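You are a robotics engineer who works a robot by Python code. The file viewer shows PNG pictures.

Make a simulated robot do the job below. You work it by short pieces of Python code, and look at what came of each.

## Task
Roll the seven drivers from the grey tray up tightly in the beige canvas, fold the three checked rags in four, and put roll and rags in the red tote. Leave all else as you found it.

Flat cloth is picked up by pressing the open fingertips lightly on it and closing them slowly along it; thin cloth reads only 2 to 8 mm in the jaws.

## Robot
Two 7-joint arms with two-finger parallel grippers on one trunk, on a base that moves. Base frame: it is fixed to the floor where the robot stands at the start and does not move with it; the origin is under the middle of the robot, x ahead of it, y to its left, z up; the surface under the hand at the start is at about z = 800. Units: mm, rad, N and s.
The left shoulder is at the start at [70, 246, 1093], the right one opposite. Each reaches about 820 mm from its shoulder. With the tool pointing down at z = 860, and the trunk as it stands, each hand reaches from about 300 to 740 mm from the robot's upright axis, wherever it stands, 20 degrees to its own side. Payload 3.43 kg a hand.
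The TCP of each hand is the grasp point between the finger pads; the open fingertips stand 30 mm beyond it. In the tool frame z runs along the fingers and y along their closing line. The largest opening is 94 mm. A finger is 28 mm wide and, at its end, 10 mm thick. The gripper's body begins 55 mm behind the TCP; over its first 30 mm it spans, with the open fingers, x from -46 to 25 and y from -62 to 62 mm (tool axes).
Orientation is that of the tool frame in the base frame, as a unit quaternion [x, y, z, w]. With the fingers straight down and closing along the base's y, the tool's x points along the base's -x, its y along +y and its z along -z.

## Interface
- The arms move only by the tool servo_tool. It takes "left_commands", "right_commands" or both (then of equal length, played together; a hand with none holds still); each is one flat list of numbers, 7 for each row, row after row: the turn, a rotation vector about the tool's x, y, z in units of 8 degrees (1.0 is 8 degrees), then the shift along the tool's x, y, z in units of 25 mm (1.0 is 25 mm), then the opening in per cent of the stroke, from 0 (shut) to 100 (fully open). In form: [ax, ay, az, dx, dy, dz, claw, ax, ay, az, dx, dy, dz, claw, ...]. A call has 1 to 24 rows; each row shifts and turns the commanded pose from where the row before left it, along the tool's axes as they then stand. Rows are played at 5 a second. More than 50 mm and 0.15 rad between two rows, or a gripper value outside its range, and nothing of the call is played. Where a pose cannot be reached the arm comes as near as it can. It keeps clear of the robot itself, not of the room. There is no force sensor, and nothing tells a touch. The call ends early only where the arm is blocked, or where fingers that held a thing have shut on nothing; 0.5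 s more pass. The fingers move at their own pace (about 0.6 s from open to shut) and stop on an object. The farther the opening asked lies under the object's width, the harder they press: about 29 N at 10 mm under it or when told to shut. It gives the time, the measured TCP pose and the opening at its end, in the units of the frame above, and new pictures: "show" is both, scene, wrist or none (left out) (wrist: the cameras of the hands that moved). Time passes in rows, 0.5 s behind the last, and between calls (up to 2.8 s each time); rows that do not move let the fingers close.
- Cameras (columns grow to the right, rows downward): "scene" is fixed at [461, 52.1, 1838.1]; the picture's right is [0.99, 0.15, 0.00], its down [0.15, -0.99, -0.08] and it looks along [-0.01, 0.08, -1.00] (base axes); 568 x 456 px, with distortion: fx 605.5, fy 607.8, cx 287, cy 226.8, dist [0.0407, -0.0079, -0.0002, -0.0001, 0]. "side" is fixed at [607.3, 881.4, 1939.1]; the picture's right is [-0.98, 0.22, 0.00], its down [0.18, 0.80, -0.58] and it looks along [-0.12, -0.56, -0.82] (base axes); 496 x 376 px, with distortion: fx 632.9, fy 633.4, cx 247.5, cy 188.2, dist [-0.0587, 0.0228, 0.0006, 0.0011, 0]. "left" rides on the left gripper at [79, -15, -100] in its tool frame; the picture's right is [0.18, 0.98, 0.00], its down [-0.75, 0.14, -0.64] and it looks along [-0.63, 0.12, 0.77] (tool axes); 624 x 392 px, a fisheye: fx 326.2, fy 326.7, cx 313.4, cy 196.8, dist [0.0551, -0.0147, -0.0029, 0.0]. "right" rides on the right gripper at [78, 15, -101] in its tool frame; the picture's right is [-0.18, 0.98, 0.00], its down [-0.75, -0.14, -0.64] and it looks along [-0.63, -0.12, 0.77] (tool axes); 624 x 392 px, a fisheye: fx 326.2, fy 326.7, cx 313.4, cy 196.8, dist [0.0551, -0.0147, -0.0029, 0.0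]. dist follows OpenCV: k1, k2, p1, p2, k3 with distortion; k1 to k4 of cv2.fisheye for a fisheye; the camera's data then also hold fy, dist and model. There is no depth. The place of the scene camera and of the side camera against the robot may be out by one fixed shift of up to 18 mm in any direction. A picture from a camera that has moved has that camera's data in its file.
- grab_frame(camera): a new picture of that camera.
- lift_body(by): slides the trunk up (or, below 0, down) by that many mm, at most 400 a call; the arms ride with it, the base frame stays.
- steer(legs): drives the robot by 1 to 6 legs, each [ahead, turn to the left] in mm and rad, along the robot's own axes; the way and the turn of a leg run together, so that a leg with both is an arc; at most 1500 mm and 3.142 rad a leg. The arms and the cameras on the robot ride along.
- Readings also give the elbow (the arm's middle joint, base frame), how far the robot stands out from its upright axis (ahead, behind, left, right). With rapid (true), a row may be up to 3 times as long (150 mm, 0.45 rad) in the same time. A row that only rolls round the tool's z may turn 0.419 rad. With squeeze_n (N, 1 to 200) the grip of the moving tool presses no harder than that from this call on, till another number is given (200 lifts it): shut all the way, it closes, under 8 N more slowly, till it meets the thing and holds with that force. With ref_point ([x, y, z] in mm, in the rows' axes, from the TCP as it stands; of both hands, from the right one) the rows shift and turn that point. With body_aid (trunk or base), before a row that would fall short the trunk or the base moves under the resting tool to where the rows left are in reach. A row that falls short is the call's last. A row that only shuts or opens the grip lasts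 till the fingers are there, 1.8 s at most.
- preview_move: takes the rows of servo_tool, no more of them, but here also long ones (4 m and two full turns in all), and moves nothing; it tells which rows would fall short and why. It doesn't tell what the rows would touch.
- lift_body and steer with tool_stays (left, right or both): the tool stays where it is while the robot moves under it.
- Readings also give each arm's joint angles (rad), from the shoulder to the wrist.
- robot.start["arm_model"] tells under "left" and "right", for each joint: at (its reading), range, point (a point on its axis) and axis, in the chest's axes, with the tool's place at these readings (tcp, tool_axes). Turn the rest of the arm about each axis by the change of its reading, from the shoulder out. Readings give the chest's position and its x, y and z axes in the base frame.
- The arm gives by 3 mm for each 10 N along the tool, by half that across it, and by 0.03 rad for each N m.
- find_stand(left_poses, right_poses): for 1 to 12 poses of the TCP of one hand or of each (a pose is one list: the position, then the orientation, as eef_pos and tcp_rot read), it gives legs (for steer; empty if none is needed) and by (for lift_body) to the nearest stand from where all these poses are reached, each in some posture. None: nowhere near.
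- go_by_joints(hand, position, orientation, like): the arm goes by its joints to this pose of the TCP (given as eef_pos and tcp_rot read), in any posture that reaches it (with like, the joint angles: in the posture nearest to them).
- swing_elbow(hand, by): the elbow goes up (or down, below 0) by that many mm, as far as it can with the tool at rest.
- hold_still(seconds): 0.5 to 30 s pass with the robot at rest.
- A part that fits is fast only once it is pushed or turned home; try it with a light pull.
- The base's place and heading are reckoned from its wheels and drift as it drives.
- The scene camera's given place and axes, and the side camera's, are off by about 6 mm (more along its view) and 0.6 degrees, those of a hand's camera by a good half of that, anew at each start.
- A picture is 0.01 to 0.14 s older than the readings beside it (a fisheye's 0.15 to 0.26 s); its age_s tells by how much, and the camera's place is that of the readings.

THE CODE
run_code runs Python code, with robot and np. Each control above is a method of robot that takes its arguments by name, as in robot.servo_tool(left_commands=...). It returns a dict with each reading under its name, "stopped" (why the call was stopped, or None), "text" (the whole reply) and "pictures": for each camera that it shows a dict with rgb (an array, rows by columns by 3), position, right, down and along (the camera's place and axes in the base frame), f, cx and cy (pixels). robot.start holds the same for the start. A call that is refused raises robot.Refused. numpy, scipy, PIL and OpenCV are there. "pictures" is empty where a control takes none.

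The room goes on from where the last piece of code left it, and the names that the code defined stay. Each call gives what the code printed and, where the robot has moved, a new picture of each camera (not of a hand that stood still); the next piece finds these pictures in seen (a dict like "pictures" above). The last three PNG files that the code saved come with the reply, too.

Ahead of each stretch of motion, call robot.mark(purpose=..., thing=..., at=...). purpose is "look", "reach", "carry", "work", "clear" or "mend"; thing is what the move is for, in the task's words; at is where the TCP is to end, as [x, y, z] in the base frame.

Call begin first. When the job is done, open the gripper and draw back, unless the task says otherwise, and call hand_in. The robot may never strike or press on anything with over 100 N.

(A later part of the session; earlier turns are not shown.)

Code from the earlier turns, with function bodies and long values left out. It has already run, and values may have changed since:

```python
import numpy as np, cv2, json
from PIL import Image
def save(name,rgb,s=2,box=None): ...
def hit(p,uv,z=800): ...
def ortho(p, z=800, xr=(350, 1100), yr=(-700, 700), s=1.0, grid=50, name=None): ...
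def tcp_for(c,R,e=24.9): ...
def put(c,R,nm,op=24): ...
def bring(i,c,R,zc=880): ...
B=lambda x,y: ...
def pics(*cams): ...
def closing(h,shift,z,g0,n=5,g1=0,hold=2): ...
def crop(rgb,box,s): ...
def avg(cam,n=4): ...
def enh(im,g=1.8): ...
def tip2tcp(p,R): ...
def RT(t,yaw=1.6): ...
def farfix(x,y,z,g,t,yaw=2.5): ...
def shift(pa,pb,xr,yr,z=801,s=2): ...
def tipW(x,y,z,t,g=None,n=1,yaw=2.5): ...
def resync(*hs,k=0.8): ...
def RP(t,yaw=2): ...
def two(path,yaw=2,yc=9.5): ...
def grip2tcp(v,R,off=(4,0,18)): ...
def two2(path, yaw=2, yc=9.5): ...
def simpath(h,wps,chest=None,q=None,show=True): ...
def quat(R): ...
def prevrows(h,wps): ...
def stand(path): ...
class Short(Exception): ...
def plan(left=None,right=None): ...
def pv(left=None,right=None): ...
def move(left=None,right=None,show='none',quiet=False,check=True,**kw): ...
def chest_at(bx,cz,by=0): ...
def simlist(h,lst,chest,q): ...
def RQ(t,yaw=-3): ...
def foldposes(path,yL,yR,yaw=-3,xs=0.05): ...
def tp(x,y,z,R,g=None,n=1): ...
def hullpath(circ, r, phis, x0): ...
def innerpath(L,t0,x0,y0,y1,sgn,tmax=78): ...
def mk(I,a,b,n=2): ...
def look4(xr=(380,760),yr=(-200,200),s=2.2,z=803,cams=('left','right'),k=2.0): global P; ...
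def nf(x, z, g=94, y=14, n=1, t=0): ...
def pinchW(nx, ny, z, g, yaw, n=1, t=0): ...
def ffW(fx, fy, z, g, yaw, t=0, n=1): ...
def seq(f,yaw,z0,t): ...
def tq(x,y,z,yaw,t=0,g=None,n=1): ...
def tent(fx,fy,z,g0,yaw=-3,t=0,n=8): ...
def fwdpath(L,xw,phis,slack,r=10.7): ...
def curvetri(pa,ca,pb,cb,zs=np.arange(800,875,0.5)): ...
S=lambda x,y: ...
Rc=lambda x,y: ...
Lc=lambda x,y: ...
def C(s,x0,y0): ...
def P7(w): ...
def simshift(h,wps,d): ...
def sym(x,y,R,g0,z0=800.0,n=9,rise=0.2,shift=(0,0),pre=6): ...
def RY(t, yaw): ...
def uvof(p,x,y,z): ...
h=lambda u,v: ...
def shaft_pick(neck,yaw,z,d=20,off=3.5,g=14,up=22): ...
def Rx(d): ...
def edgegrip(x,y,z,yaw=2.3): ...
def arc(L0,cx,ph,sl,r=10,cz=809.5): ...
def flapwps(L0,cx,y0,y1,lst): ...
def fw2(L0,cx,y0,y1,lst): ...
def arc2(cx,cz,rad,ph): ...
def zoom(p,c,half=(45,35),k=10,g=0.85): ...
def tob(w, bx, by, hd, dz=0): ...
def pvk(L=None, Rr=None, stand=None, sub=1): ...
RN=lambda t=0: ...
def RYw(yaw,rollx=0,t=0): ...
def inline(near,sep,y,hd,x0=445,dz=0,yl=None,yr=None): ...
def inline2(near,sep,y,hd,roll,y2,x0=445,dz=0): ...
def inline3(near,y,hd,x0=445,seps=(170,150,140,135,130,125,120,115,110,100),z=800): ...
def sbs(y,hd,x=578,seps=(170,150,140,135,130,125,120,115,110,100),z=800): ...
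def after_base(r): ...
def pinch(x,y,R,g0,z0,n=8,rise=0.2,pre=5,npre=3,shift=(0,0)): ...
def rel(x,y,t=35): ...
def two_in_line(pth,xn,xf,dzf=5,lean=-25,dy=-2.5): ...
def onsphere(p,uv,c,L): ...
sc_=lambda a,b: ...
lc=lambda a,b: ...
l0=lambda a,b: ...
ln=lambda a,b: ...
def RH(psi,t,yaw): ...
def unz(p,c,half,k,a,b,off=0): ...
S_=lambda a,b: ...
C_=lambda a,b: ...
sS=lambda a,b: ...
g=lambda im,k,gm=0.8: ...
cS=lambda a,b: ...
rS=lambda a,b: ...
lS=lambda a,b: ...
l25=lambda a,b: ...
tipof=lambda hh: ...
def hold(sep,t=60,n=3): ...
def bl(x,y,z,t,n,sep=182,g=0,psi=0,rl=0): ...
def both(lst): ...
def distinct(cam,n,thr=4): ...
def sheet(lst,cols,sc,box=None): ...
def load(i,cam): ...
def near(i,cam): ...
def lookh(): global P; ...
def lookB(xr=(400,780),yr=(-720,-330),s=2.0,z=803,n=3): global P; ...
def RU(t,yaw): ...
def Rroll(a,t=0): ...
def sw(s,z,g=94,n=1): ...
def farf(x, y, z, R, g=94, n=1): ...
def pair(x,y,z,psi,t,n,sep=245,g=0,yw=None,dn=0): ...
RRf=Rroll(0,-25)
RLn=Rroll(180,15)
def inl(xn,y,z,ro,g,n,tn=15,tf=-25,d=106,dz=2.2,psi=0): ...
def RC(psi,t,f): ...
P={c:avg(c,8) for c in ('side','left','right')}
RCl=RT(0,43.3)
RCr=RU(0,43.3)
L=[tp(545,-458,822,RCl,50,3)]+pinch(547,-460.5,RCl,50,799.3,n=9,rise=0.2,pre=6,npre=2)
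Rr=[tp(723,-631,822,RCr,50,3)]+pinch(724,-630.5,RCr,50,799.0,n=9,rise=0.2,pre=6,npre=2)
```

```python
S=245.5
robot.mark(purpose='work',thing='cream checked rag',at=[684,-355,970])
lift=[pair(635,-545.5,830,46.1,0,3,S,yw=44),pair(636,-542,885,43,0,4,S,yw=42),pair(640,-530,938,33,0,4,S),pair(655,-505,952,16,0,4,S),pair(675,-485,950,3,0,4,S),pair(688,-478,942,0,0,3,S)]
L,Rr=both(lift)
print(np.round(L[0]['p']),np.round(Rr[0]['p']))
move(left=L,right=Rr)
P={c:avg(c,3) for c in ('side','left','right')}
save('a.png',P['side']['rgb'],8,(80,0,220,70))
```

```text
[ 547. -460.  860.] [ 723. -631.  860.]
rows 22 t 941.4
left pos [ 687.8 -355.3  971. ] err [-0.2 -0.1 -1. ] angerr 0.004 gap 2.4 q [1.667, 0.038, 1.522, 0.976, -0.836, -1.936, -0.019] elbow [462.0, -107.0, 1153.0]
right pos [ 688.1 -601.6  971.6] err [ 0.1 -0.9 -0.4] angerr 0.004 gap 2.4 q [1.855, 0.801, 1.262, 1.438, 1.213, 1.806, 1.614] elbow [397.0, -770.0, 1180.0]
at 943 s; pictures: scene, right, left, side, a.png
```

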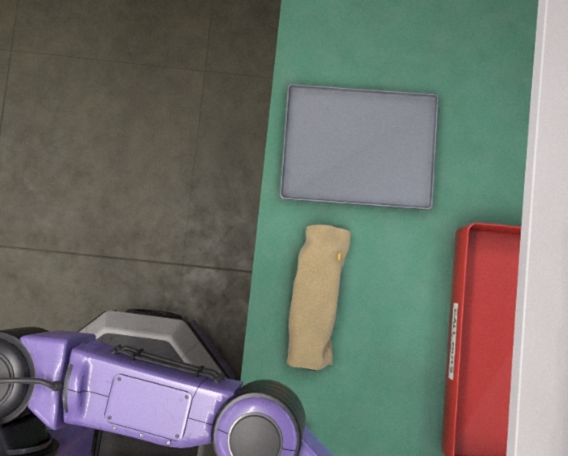

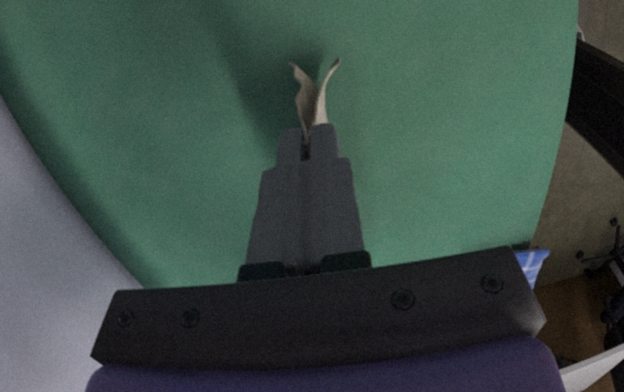

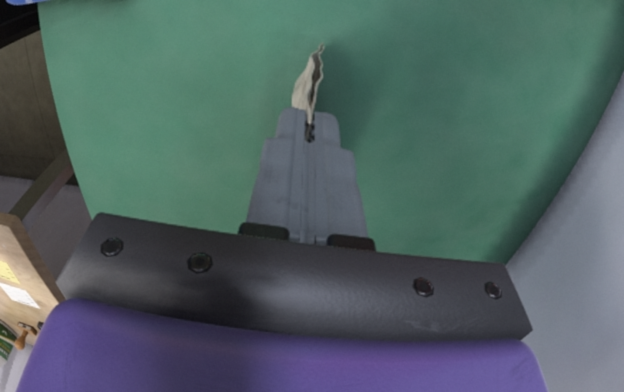

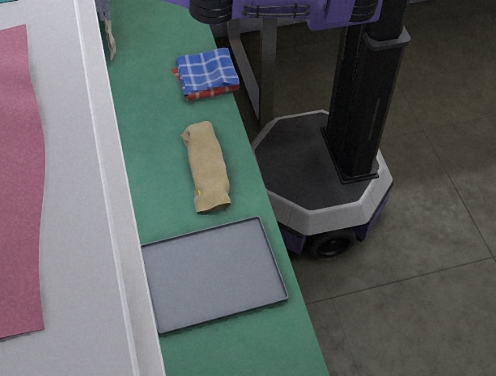

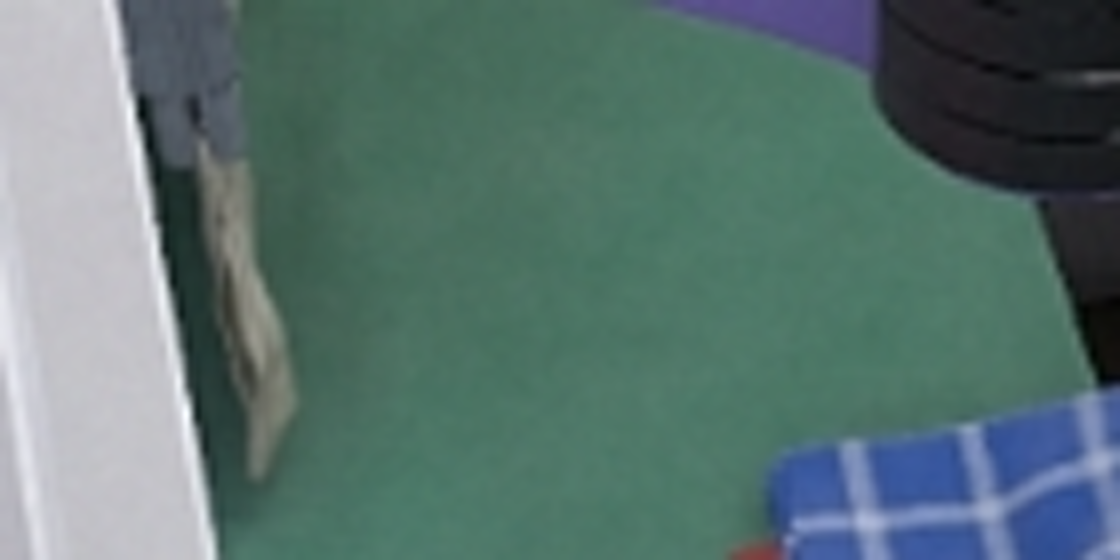

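```python
xf=532
robot.mark(purpose='work',thing='cream checked rag',at=[519,-355,839])
lay=[pair(668,-478,928,0,3,3,S),pair(634,-478,906,0,8,4,S),pair(604,-478,871,0,14,3,S),pair(574,-478,838,0,20,3,S),pair(547,-478,819,0,25,3,S),pair(xf,-478,812,0,27,2,S)]
L,Rr=both(lay)
move(left=L,right=Rr)
lookB((480,720),(-650,-310),2.2)
```

```text
rows 18 t 946.9
left pos [ 518.4 -355.6  838.2] err [ 0.  -0.4 -0.5] angerr 0.006 gap 2.4 q [1.592, 0.26, 1.204, 2.002, -1.7, -1.613, 0.787] elbow [459.0, -41.0, 1122.0]
right pos [ 518.3 -601.   838. ] err [-0.1 -0.2 -0.7] angerr 0.002 gap 2.4 q [1.59, 1.414, 1.1, 2.419, 0.398, 1.278, 2.468] elbow [255.0, -865.0, 1114.0]
at 947 s; pictures: scene, right, left, side, c.png
```

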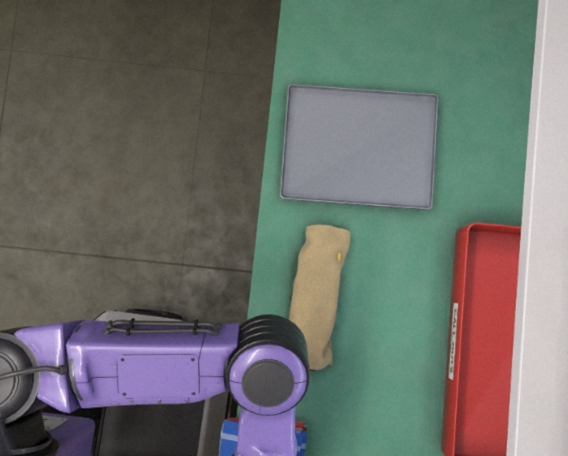

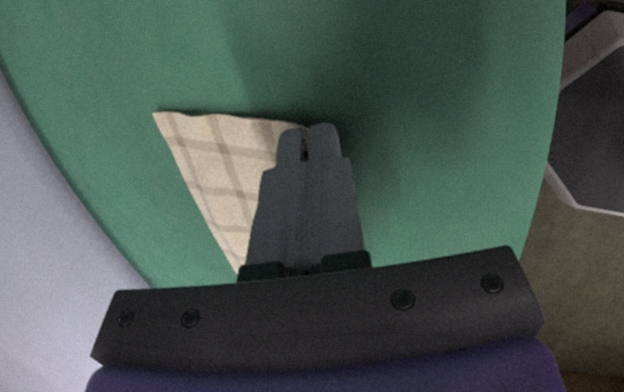

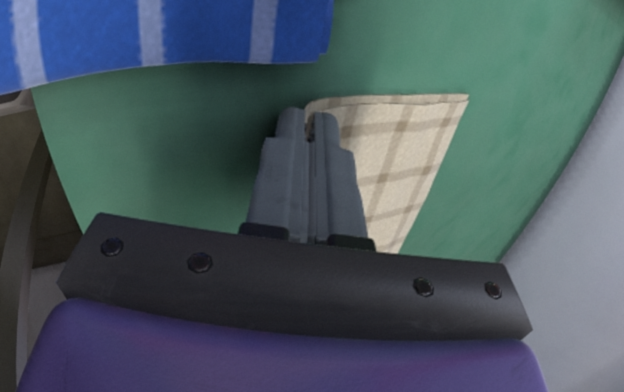

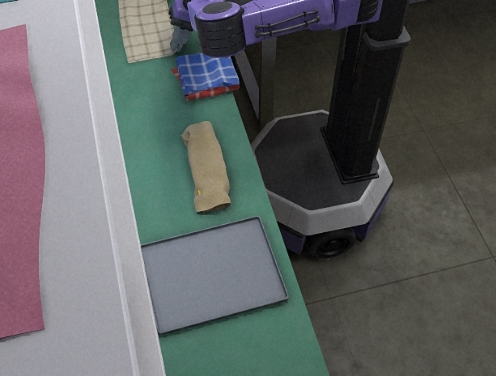

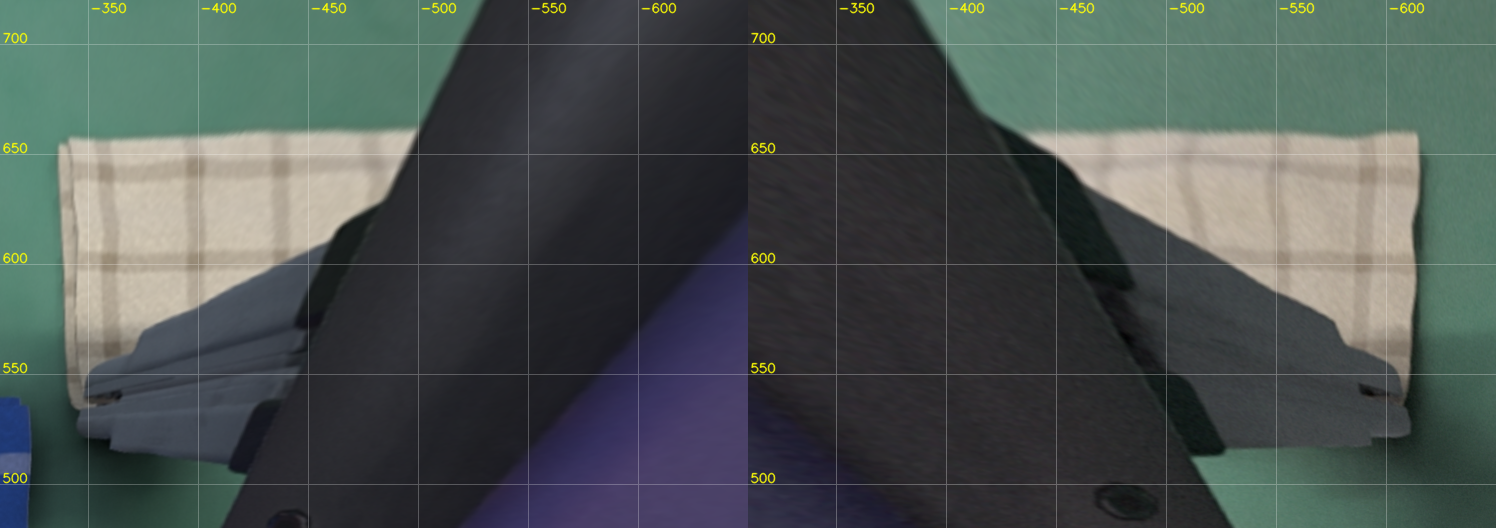

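```python
relz=[pair(xf+2,-478,811,0,27,1,S,9),pair(xf-5,-478,811,0,27,2,S,14),pair(xf-20,-478,814,0,25,2,S,20),pair(xf-20,-478,845,0,18,2,S,30)]
L,Rr=both(relz)
robot.mark(purpose='clear',thing='cream checked rag',at=[503,-355,873])
move(left=L,right=Rr,quiet=True)
L=[tp(515,-392,876,Rroll(130,14),42,6),tp(528,-466,862,Rroll(172,15),48,6),tp(533,-476,845,RLn,48,2)]
Rr=[tp(590,-580,880,Rroll(-50,-2),42,6),tp(646,-492,868,Rroll(-8,-22),48,6),tp(650,-476,845,RRf,48,2)]
robot.mark(purpose='reach',thing='cream checked rag',at=[525,-476,874])
move(left=L,right=Rr);resync('left','right',k=1)
lookB((480,720),(-650,-310),2.2,n=6)
save('a.png',g(P['right']['rgb'],1,0.7),6,(190,40,440,140))
```

```text
rows 14 t 952.3
left pos [ 525.2 -476.   874. ] err [-0.  0.  0.] angerr 0.008 gap 47.7 q [1.712, -0.136, 1.262, 1.527, -1.25, -1.506, 2.126] elbow [455.0, -155.0, 1158.0]
right pos [ 662.3 -476.4  871.6] err [-0.4 -0.4 -0.6] angerr 0.002 gap 47.7 q [1.642, 0.305, 1.133, 0.977, 1.461, 1.995, -0.068] elbow [464.0, -642.0, 1134.0]
at 952 s; pictures: scene, right, left, side, c.png, a.png
```

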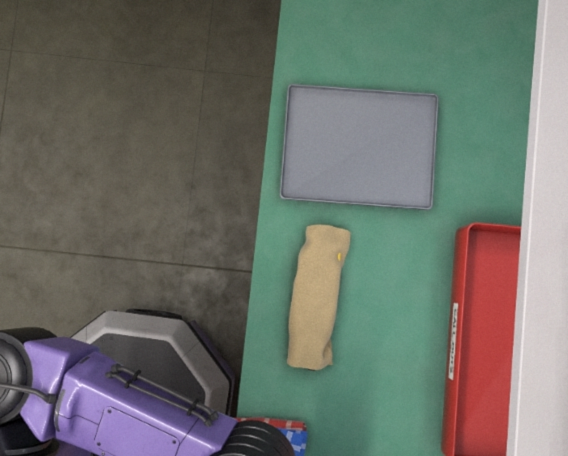

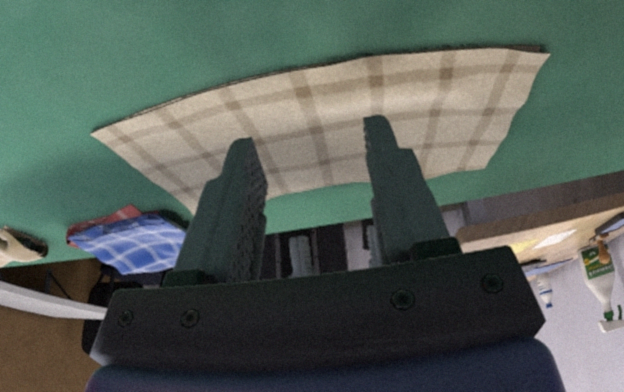

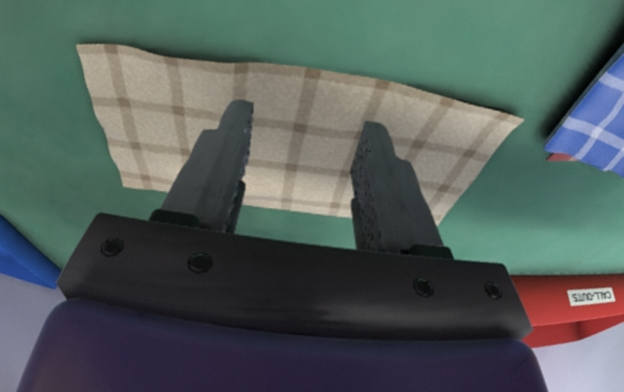

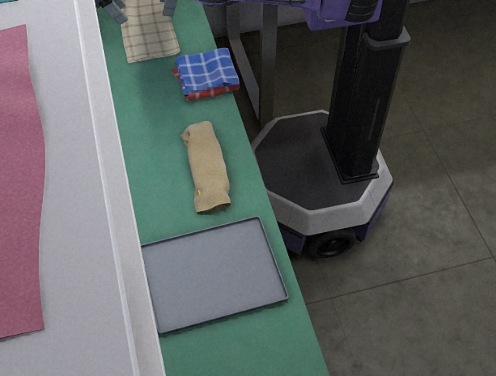

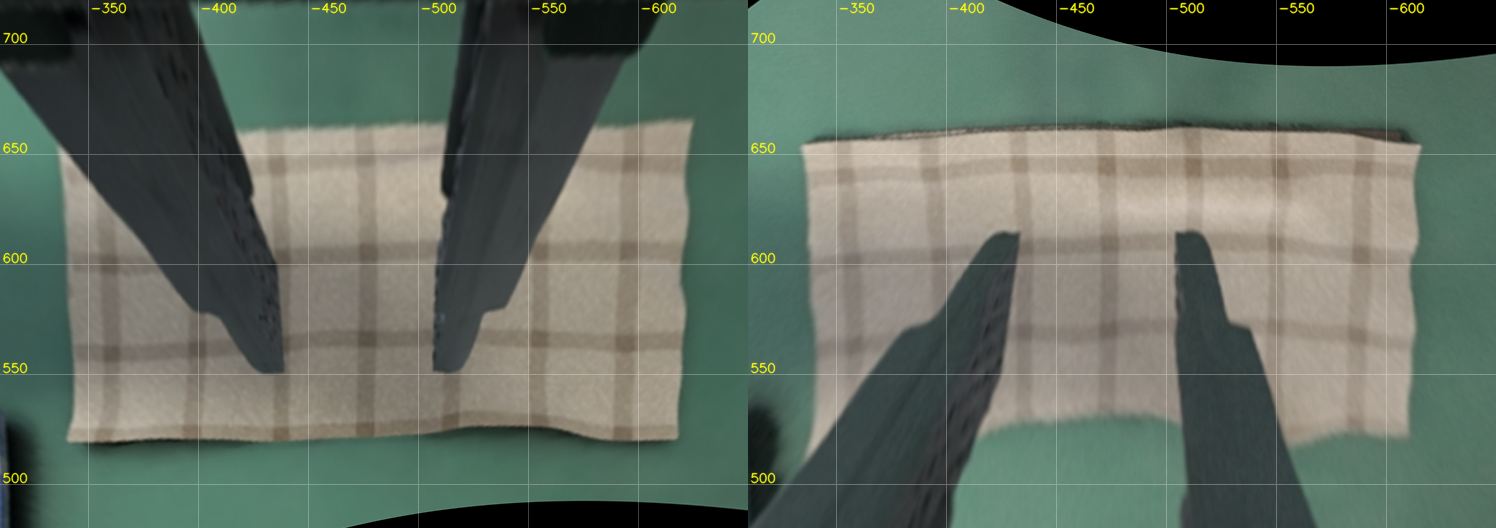

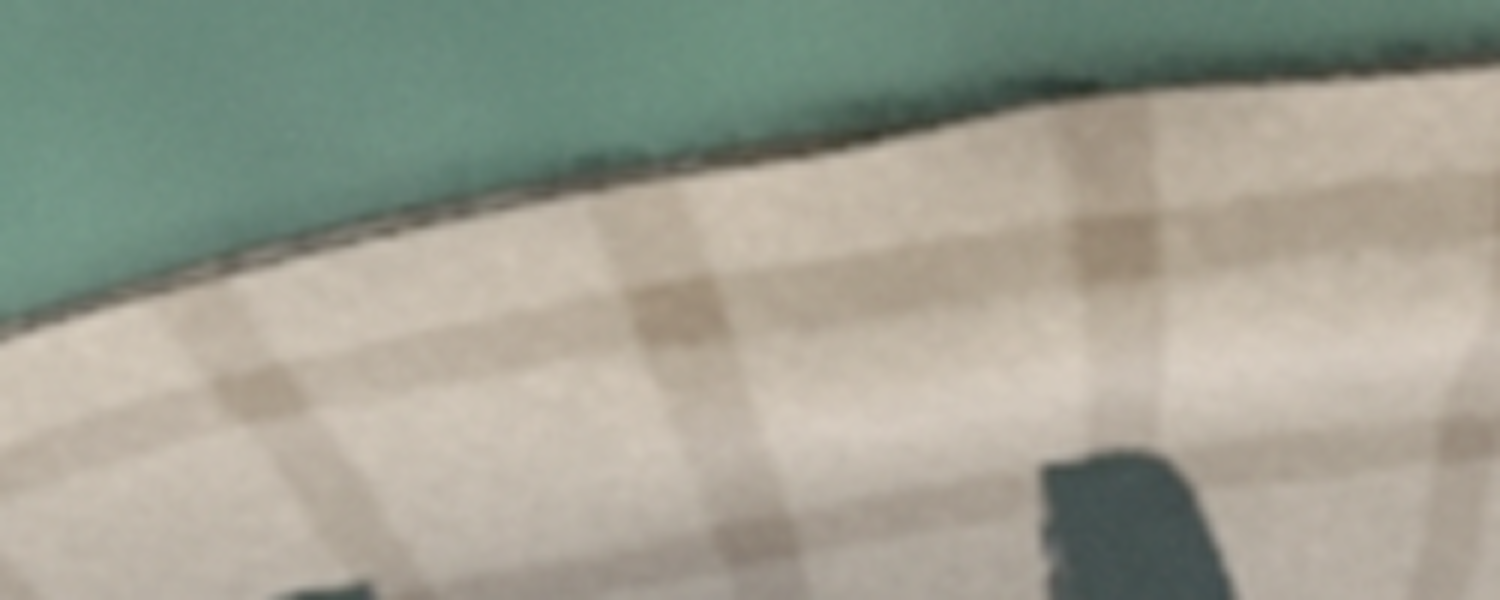

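```python
robot.mark(purpose='work',thing='cream checked rag',at=[657,-476,839])
ym=-476.5
L=[tp(541,ym,815,RLn,48,3),tp(541,ym,805,RLn,48,2),tp(541,ym,804,RLn,48,1)]
Rr=[tp(644,ym,820,RRf,48,3),tp(641,ym,809,RRf,48,2),tp(641,ym,805.6,RRf,48,2),tp(626,ym,805.6,RRf,48,5),tp(627,ym,814,RRf,48,2),tp(644,ym,813,RRf,48,2)]
move(left=L,right=Rr)
P['right']=avg('right',6)
save('a.png',g(P['right']['rgb'],1,0.7),5,(190,70,440,200))
Image.fromarray(g(ortho(P['right'],802,(610,690),(-560,-400),6,grid=10),1,0.7)).save('c.png')
```

```text
rows 16 t 955.9
left pos [ 533.2 -476.6  834. ] err [-0.  -0.1  1. ] angerr 0.004 gap 47.7 q [1.634, -0.164, 1.208, 1.45, -1.316, -1.45, 2.082] elbow [455.0, -163.0, 1133.0]
right pos [ 656.4 -476.3  840.7] err [-0.3  0.2  0.5] angerr 0.002 gap 47.7 q [1.588, 0.307, 1.138, 0.981, 1.461, 1.932, -0.031] elbow [464.0, -643.0, 1118.0]
at 956 s; pictures: scene, right, left, side, a.png, c.png
```

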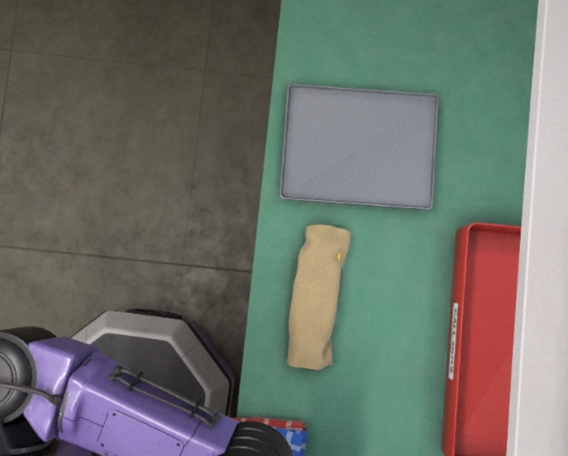

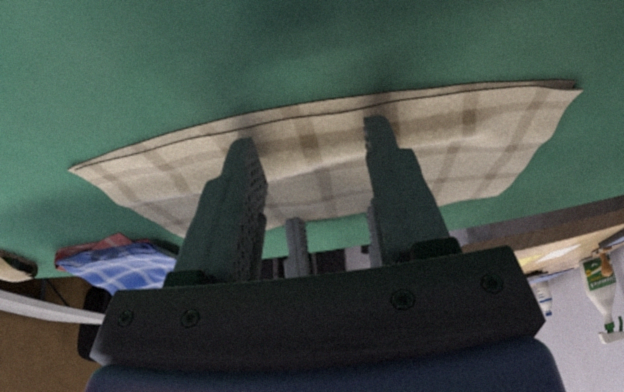

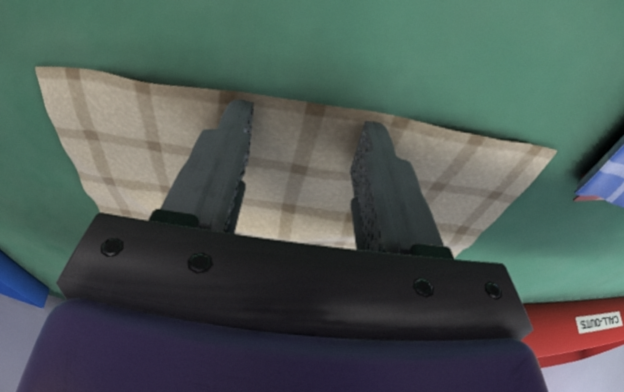

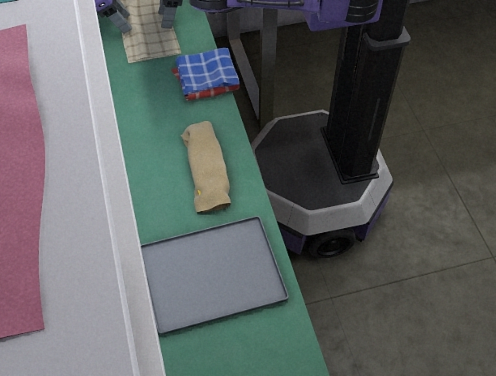

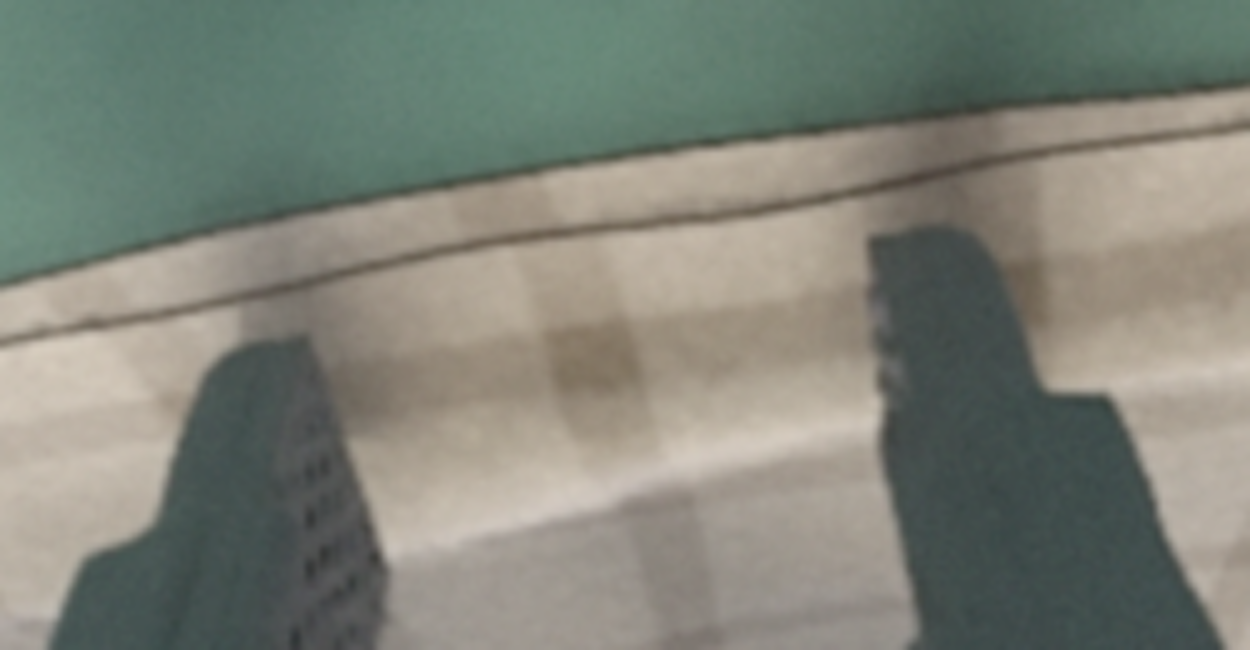

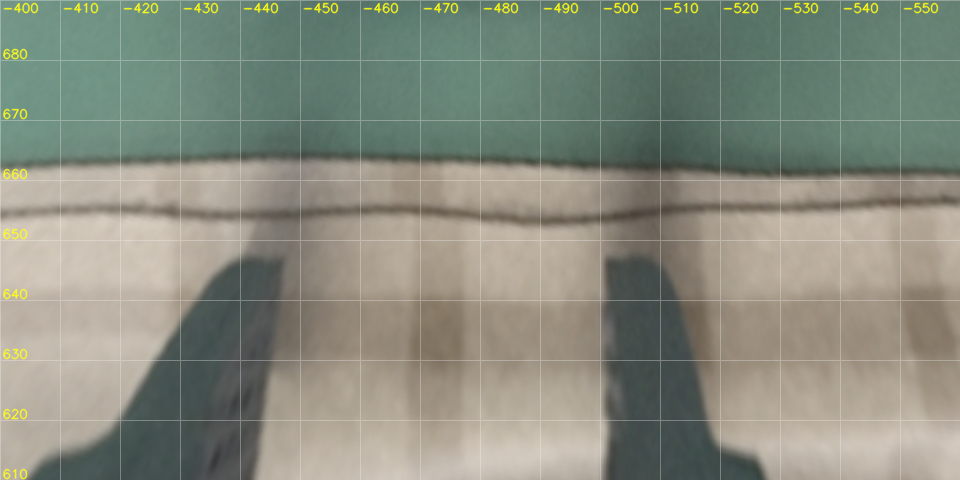

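```python
robot.mark(purpose='reach',thing='cream checked rag',at=[660,-476,834])
L=pinch(541,ym,RLn,48,803.2,n=8,rise=0.25,pre=0.8,npre=2)
Rr=pinch(647.7,ym,RRf,48,805.0,n=8,rise=0.25,pre=5,npre=2)
try: move(left=L,right=Rr)
except Short as e: print(e)
print(tipof('left'),tipof('right'))
P['right']=avg('right',4);P['left']=avg('left',4)
Image.fromarray(np.vstack([g(P['right']['rgb'][50:230,60:580],1,0.7),g(P['left']['rgb'][50:230,40:560],1,0.7)])).resize((1456,1008),Image.BICUBIC).save('c.png')
```

```text
rows 14 t 960.3
left pos [ 532.7 -476.9  834. ] err [-0.5 -0.4  0.4] angerr 0.004 gap 1.9 q [1.639, -0.164, 1.204, 1.456, -1.321, -1.44, 2.086] elbow [455.0, -163.0, 1134.0]
right pos [ 660.  -476.3  834.2] err [-0.4  0.2  0.6] angerr 0.005 gap 2.2 q [1.571, 0.288, 1.136, 0.941, 1.461, 1.929, -0.049] elbow [465.0, -637.0, 1113.0]
[ 540.49509309 -476.96737093  805.03049906] [ 647.40624607 -476.1828488   806.9716391 ]
at 960 s; pictures: scene, right, left, side, c.png
```

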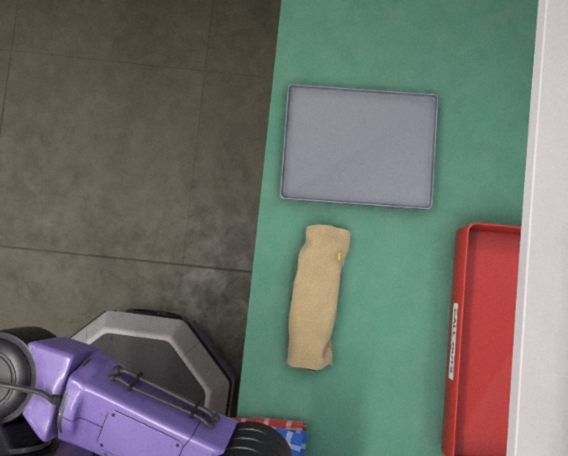

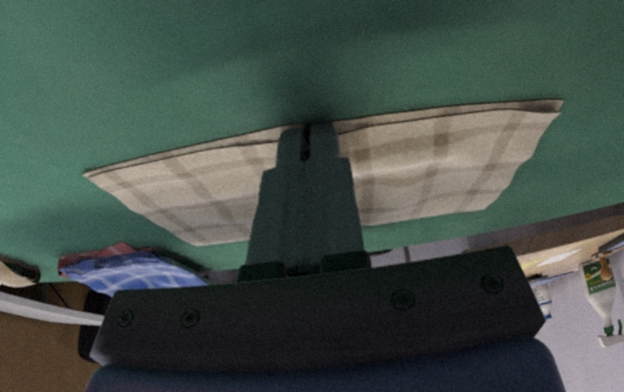

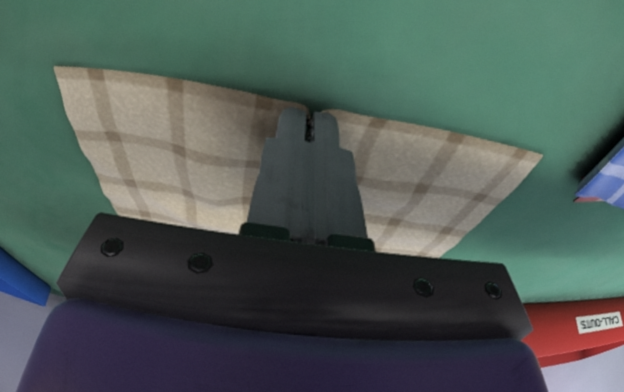

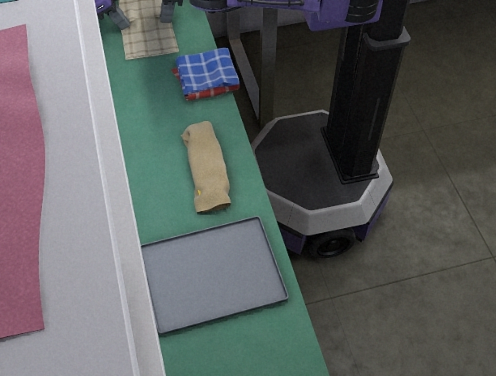

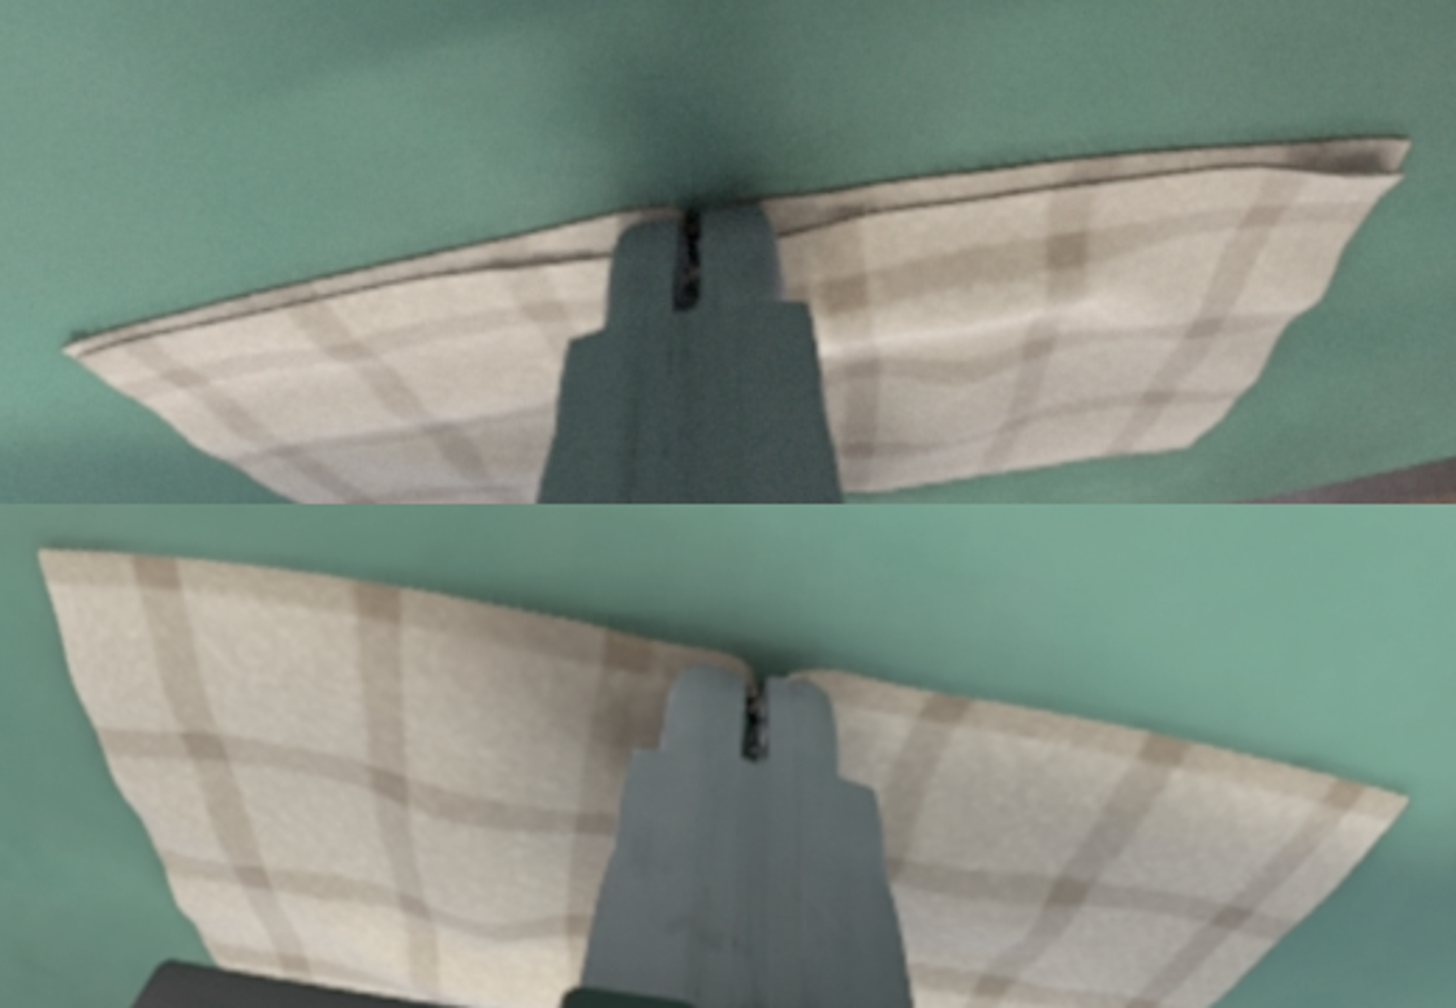

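```python
P={c:avg(c,6) for c in ('side','left','right','scene')}
save('a.png',P['side']['rgb'],11,(160,35,255,110));save('b.png',g(P['right']['rgb'],1,0.7),7,(45,225,220,310))
Image.fromarray(np.hstack([ortho(P['side'],z,(370,570),(-350,-140),2.6,grid=20) for z in (830,845)])).save('c.png')
S0=P['scene']
print([np.round(hit(P['scene'],np.array([uv],float),835)) for uv in[(222,421),(305,430),(305,423)]])
```

```text
[array([ 389., -183.,  835.]), array([ 523., -178.,  835.]), array([ 521., -167.,  835.])]
at 960 s; pictures: a.png, b.png, c.png
```

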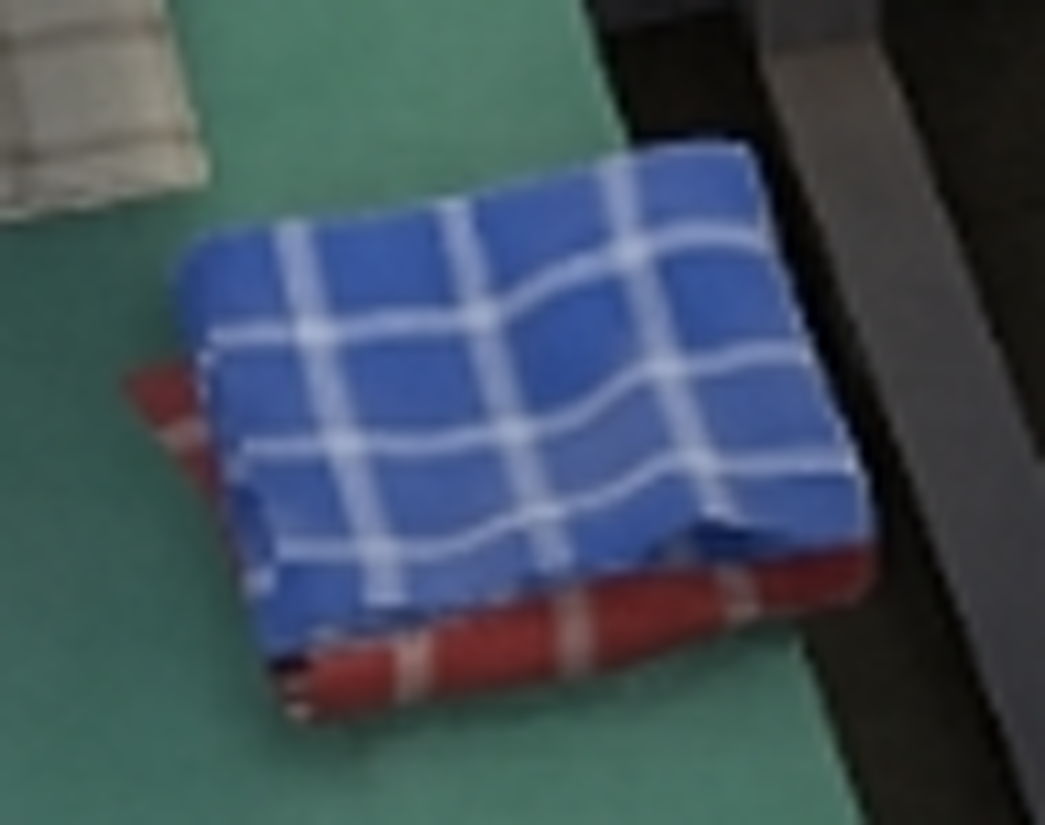

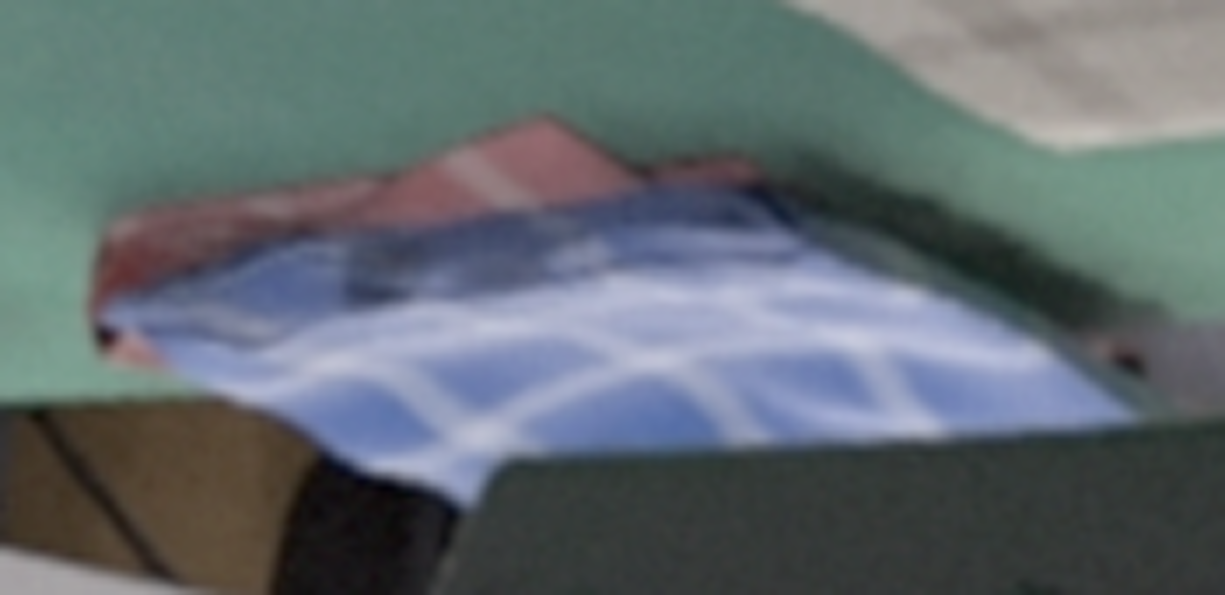

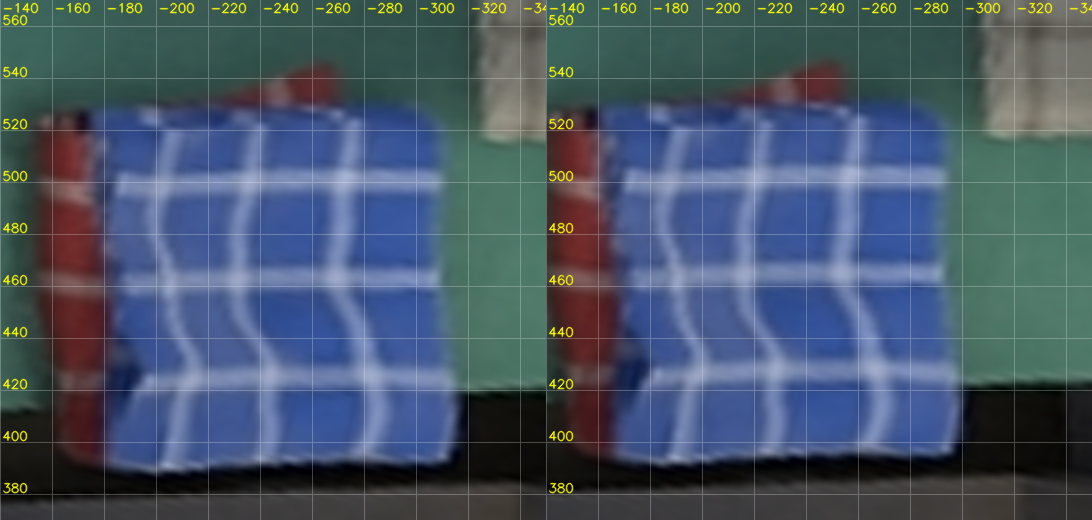

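```python
robot.mark(purpose='work',thing='cream checked rag',at=[420,-155,975])
pth=[inl(541,ym,808,0,0,1,d=107),inl(538,-475,845,0,0,3,14,d=107),inl(528,-462,918,2,0,4,12,d=107),inl(502,-400,976,5,0,4,9,d=107),inl(455,-280,990,11,0,5,6,d=108),inl(426,-185,982,20,0,5,3,d=108),inl(421,-146,966,28,0,3,2,d=108),inl(421,-140,950,31,0,2,2,d=108)]
L,Rr=both(pth)
move(left=L,right=Rr)
P={c:avg(c,3) for c in ('side','left','right')}
save('a.png',P['side']['rgb'],7,(130,20,280,140))
```

```text
rows 27 t 967.0
left pos [ 419.9 -154.6  976. ] err [-0.1  0.8  0.3] angerr 0.002 gap 1.9 q [2.218, 0.611, 1.075, 2.381, -0.588, -2.084, 2.258] elbow [381.0, 56.0, 1268.0]
right pos [ 542.1 -153.3  975.5] err [ 0.4  0.7 -0. ] angerr 0.004 gap 2.2 q [1.538, -0.038, 1.607, 1.127, 1.688, 1.566, 0.515] elbow [467.0, -540.0, 1118.0]
at 968 s; pictures: scene, right, left, side, a.png
```

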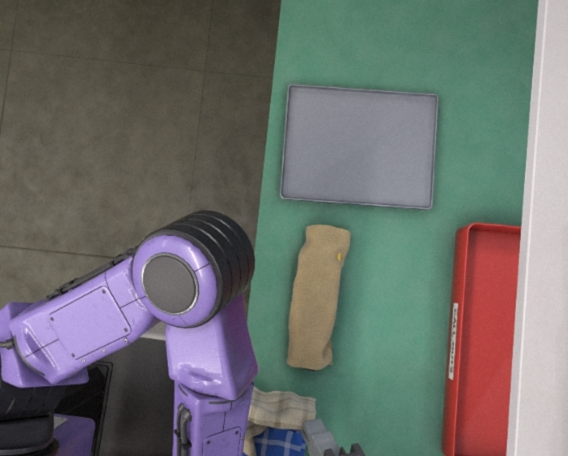

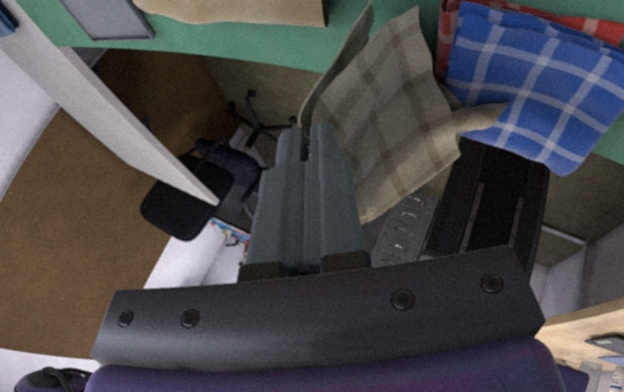

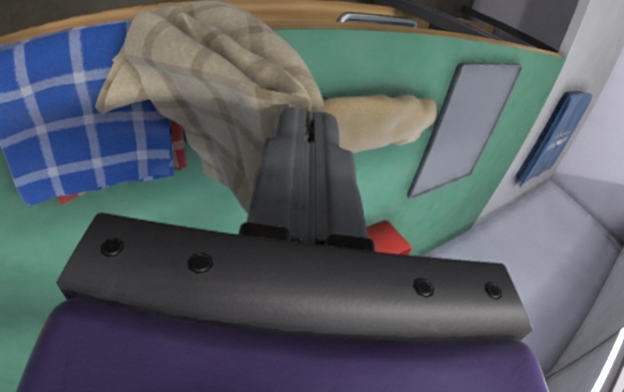

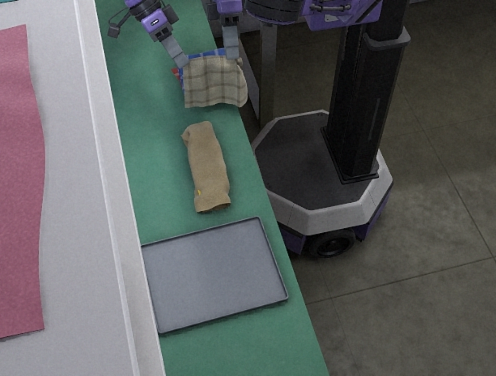

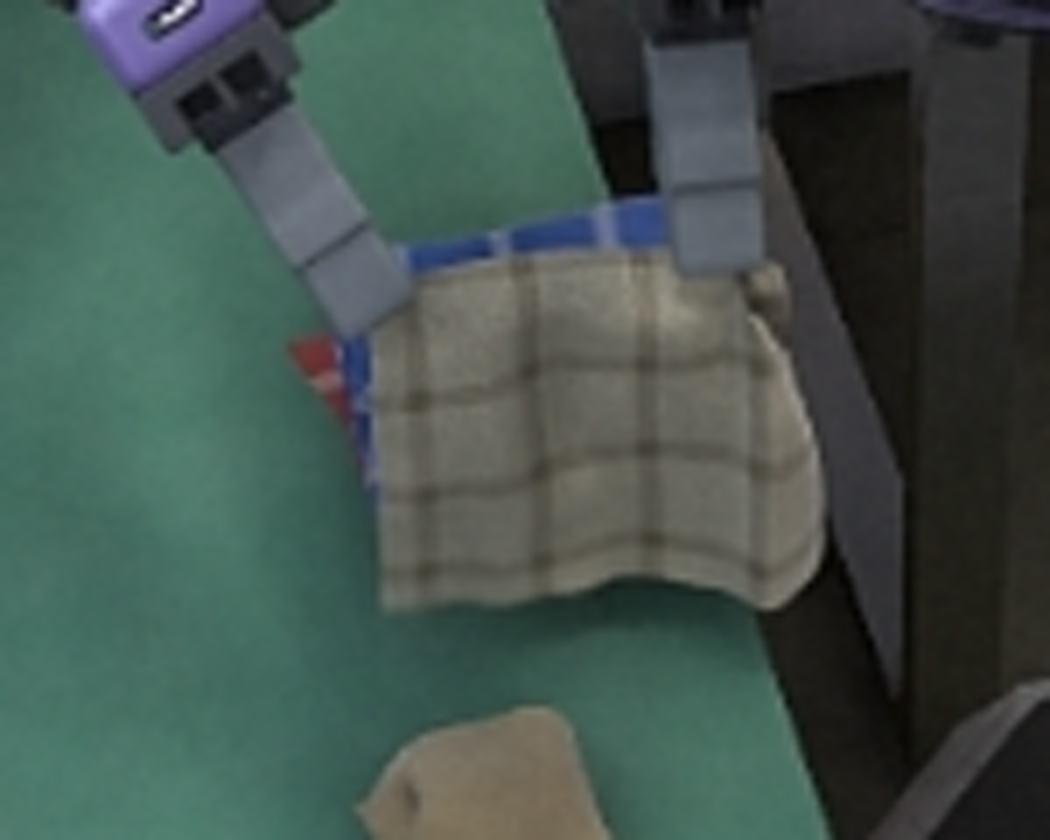

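```python
P={c:avg(c,8) for c in ('side','left','right','scene')}
save('a.png',g(P['left']['rgb'],1,0.8),5,(80,0,350,230));save('b.png',g(P['right']['rgb'],1,0.7),4.6,(280,0,530,235));save('c.png',P['scene']['rgb'],10,(225,375,345,456))
```

```text
at 968 s; pictures: a.png, b.png, c.png
```

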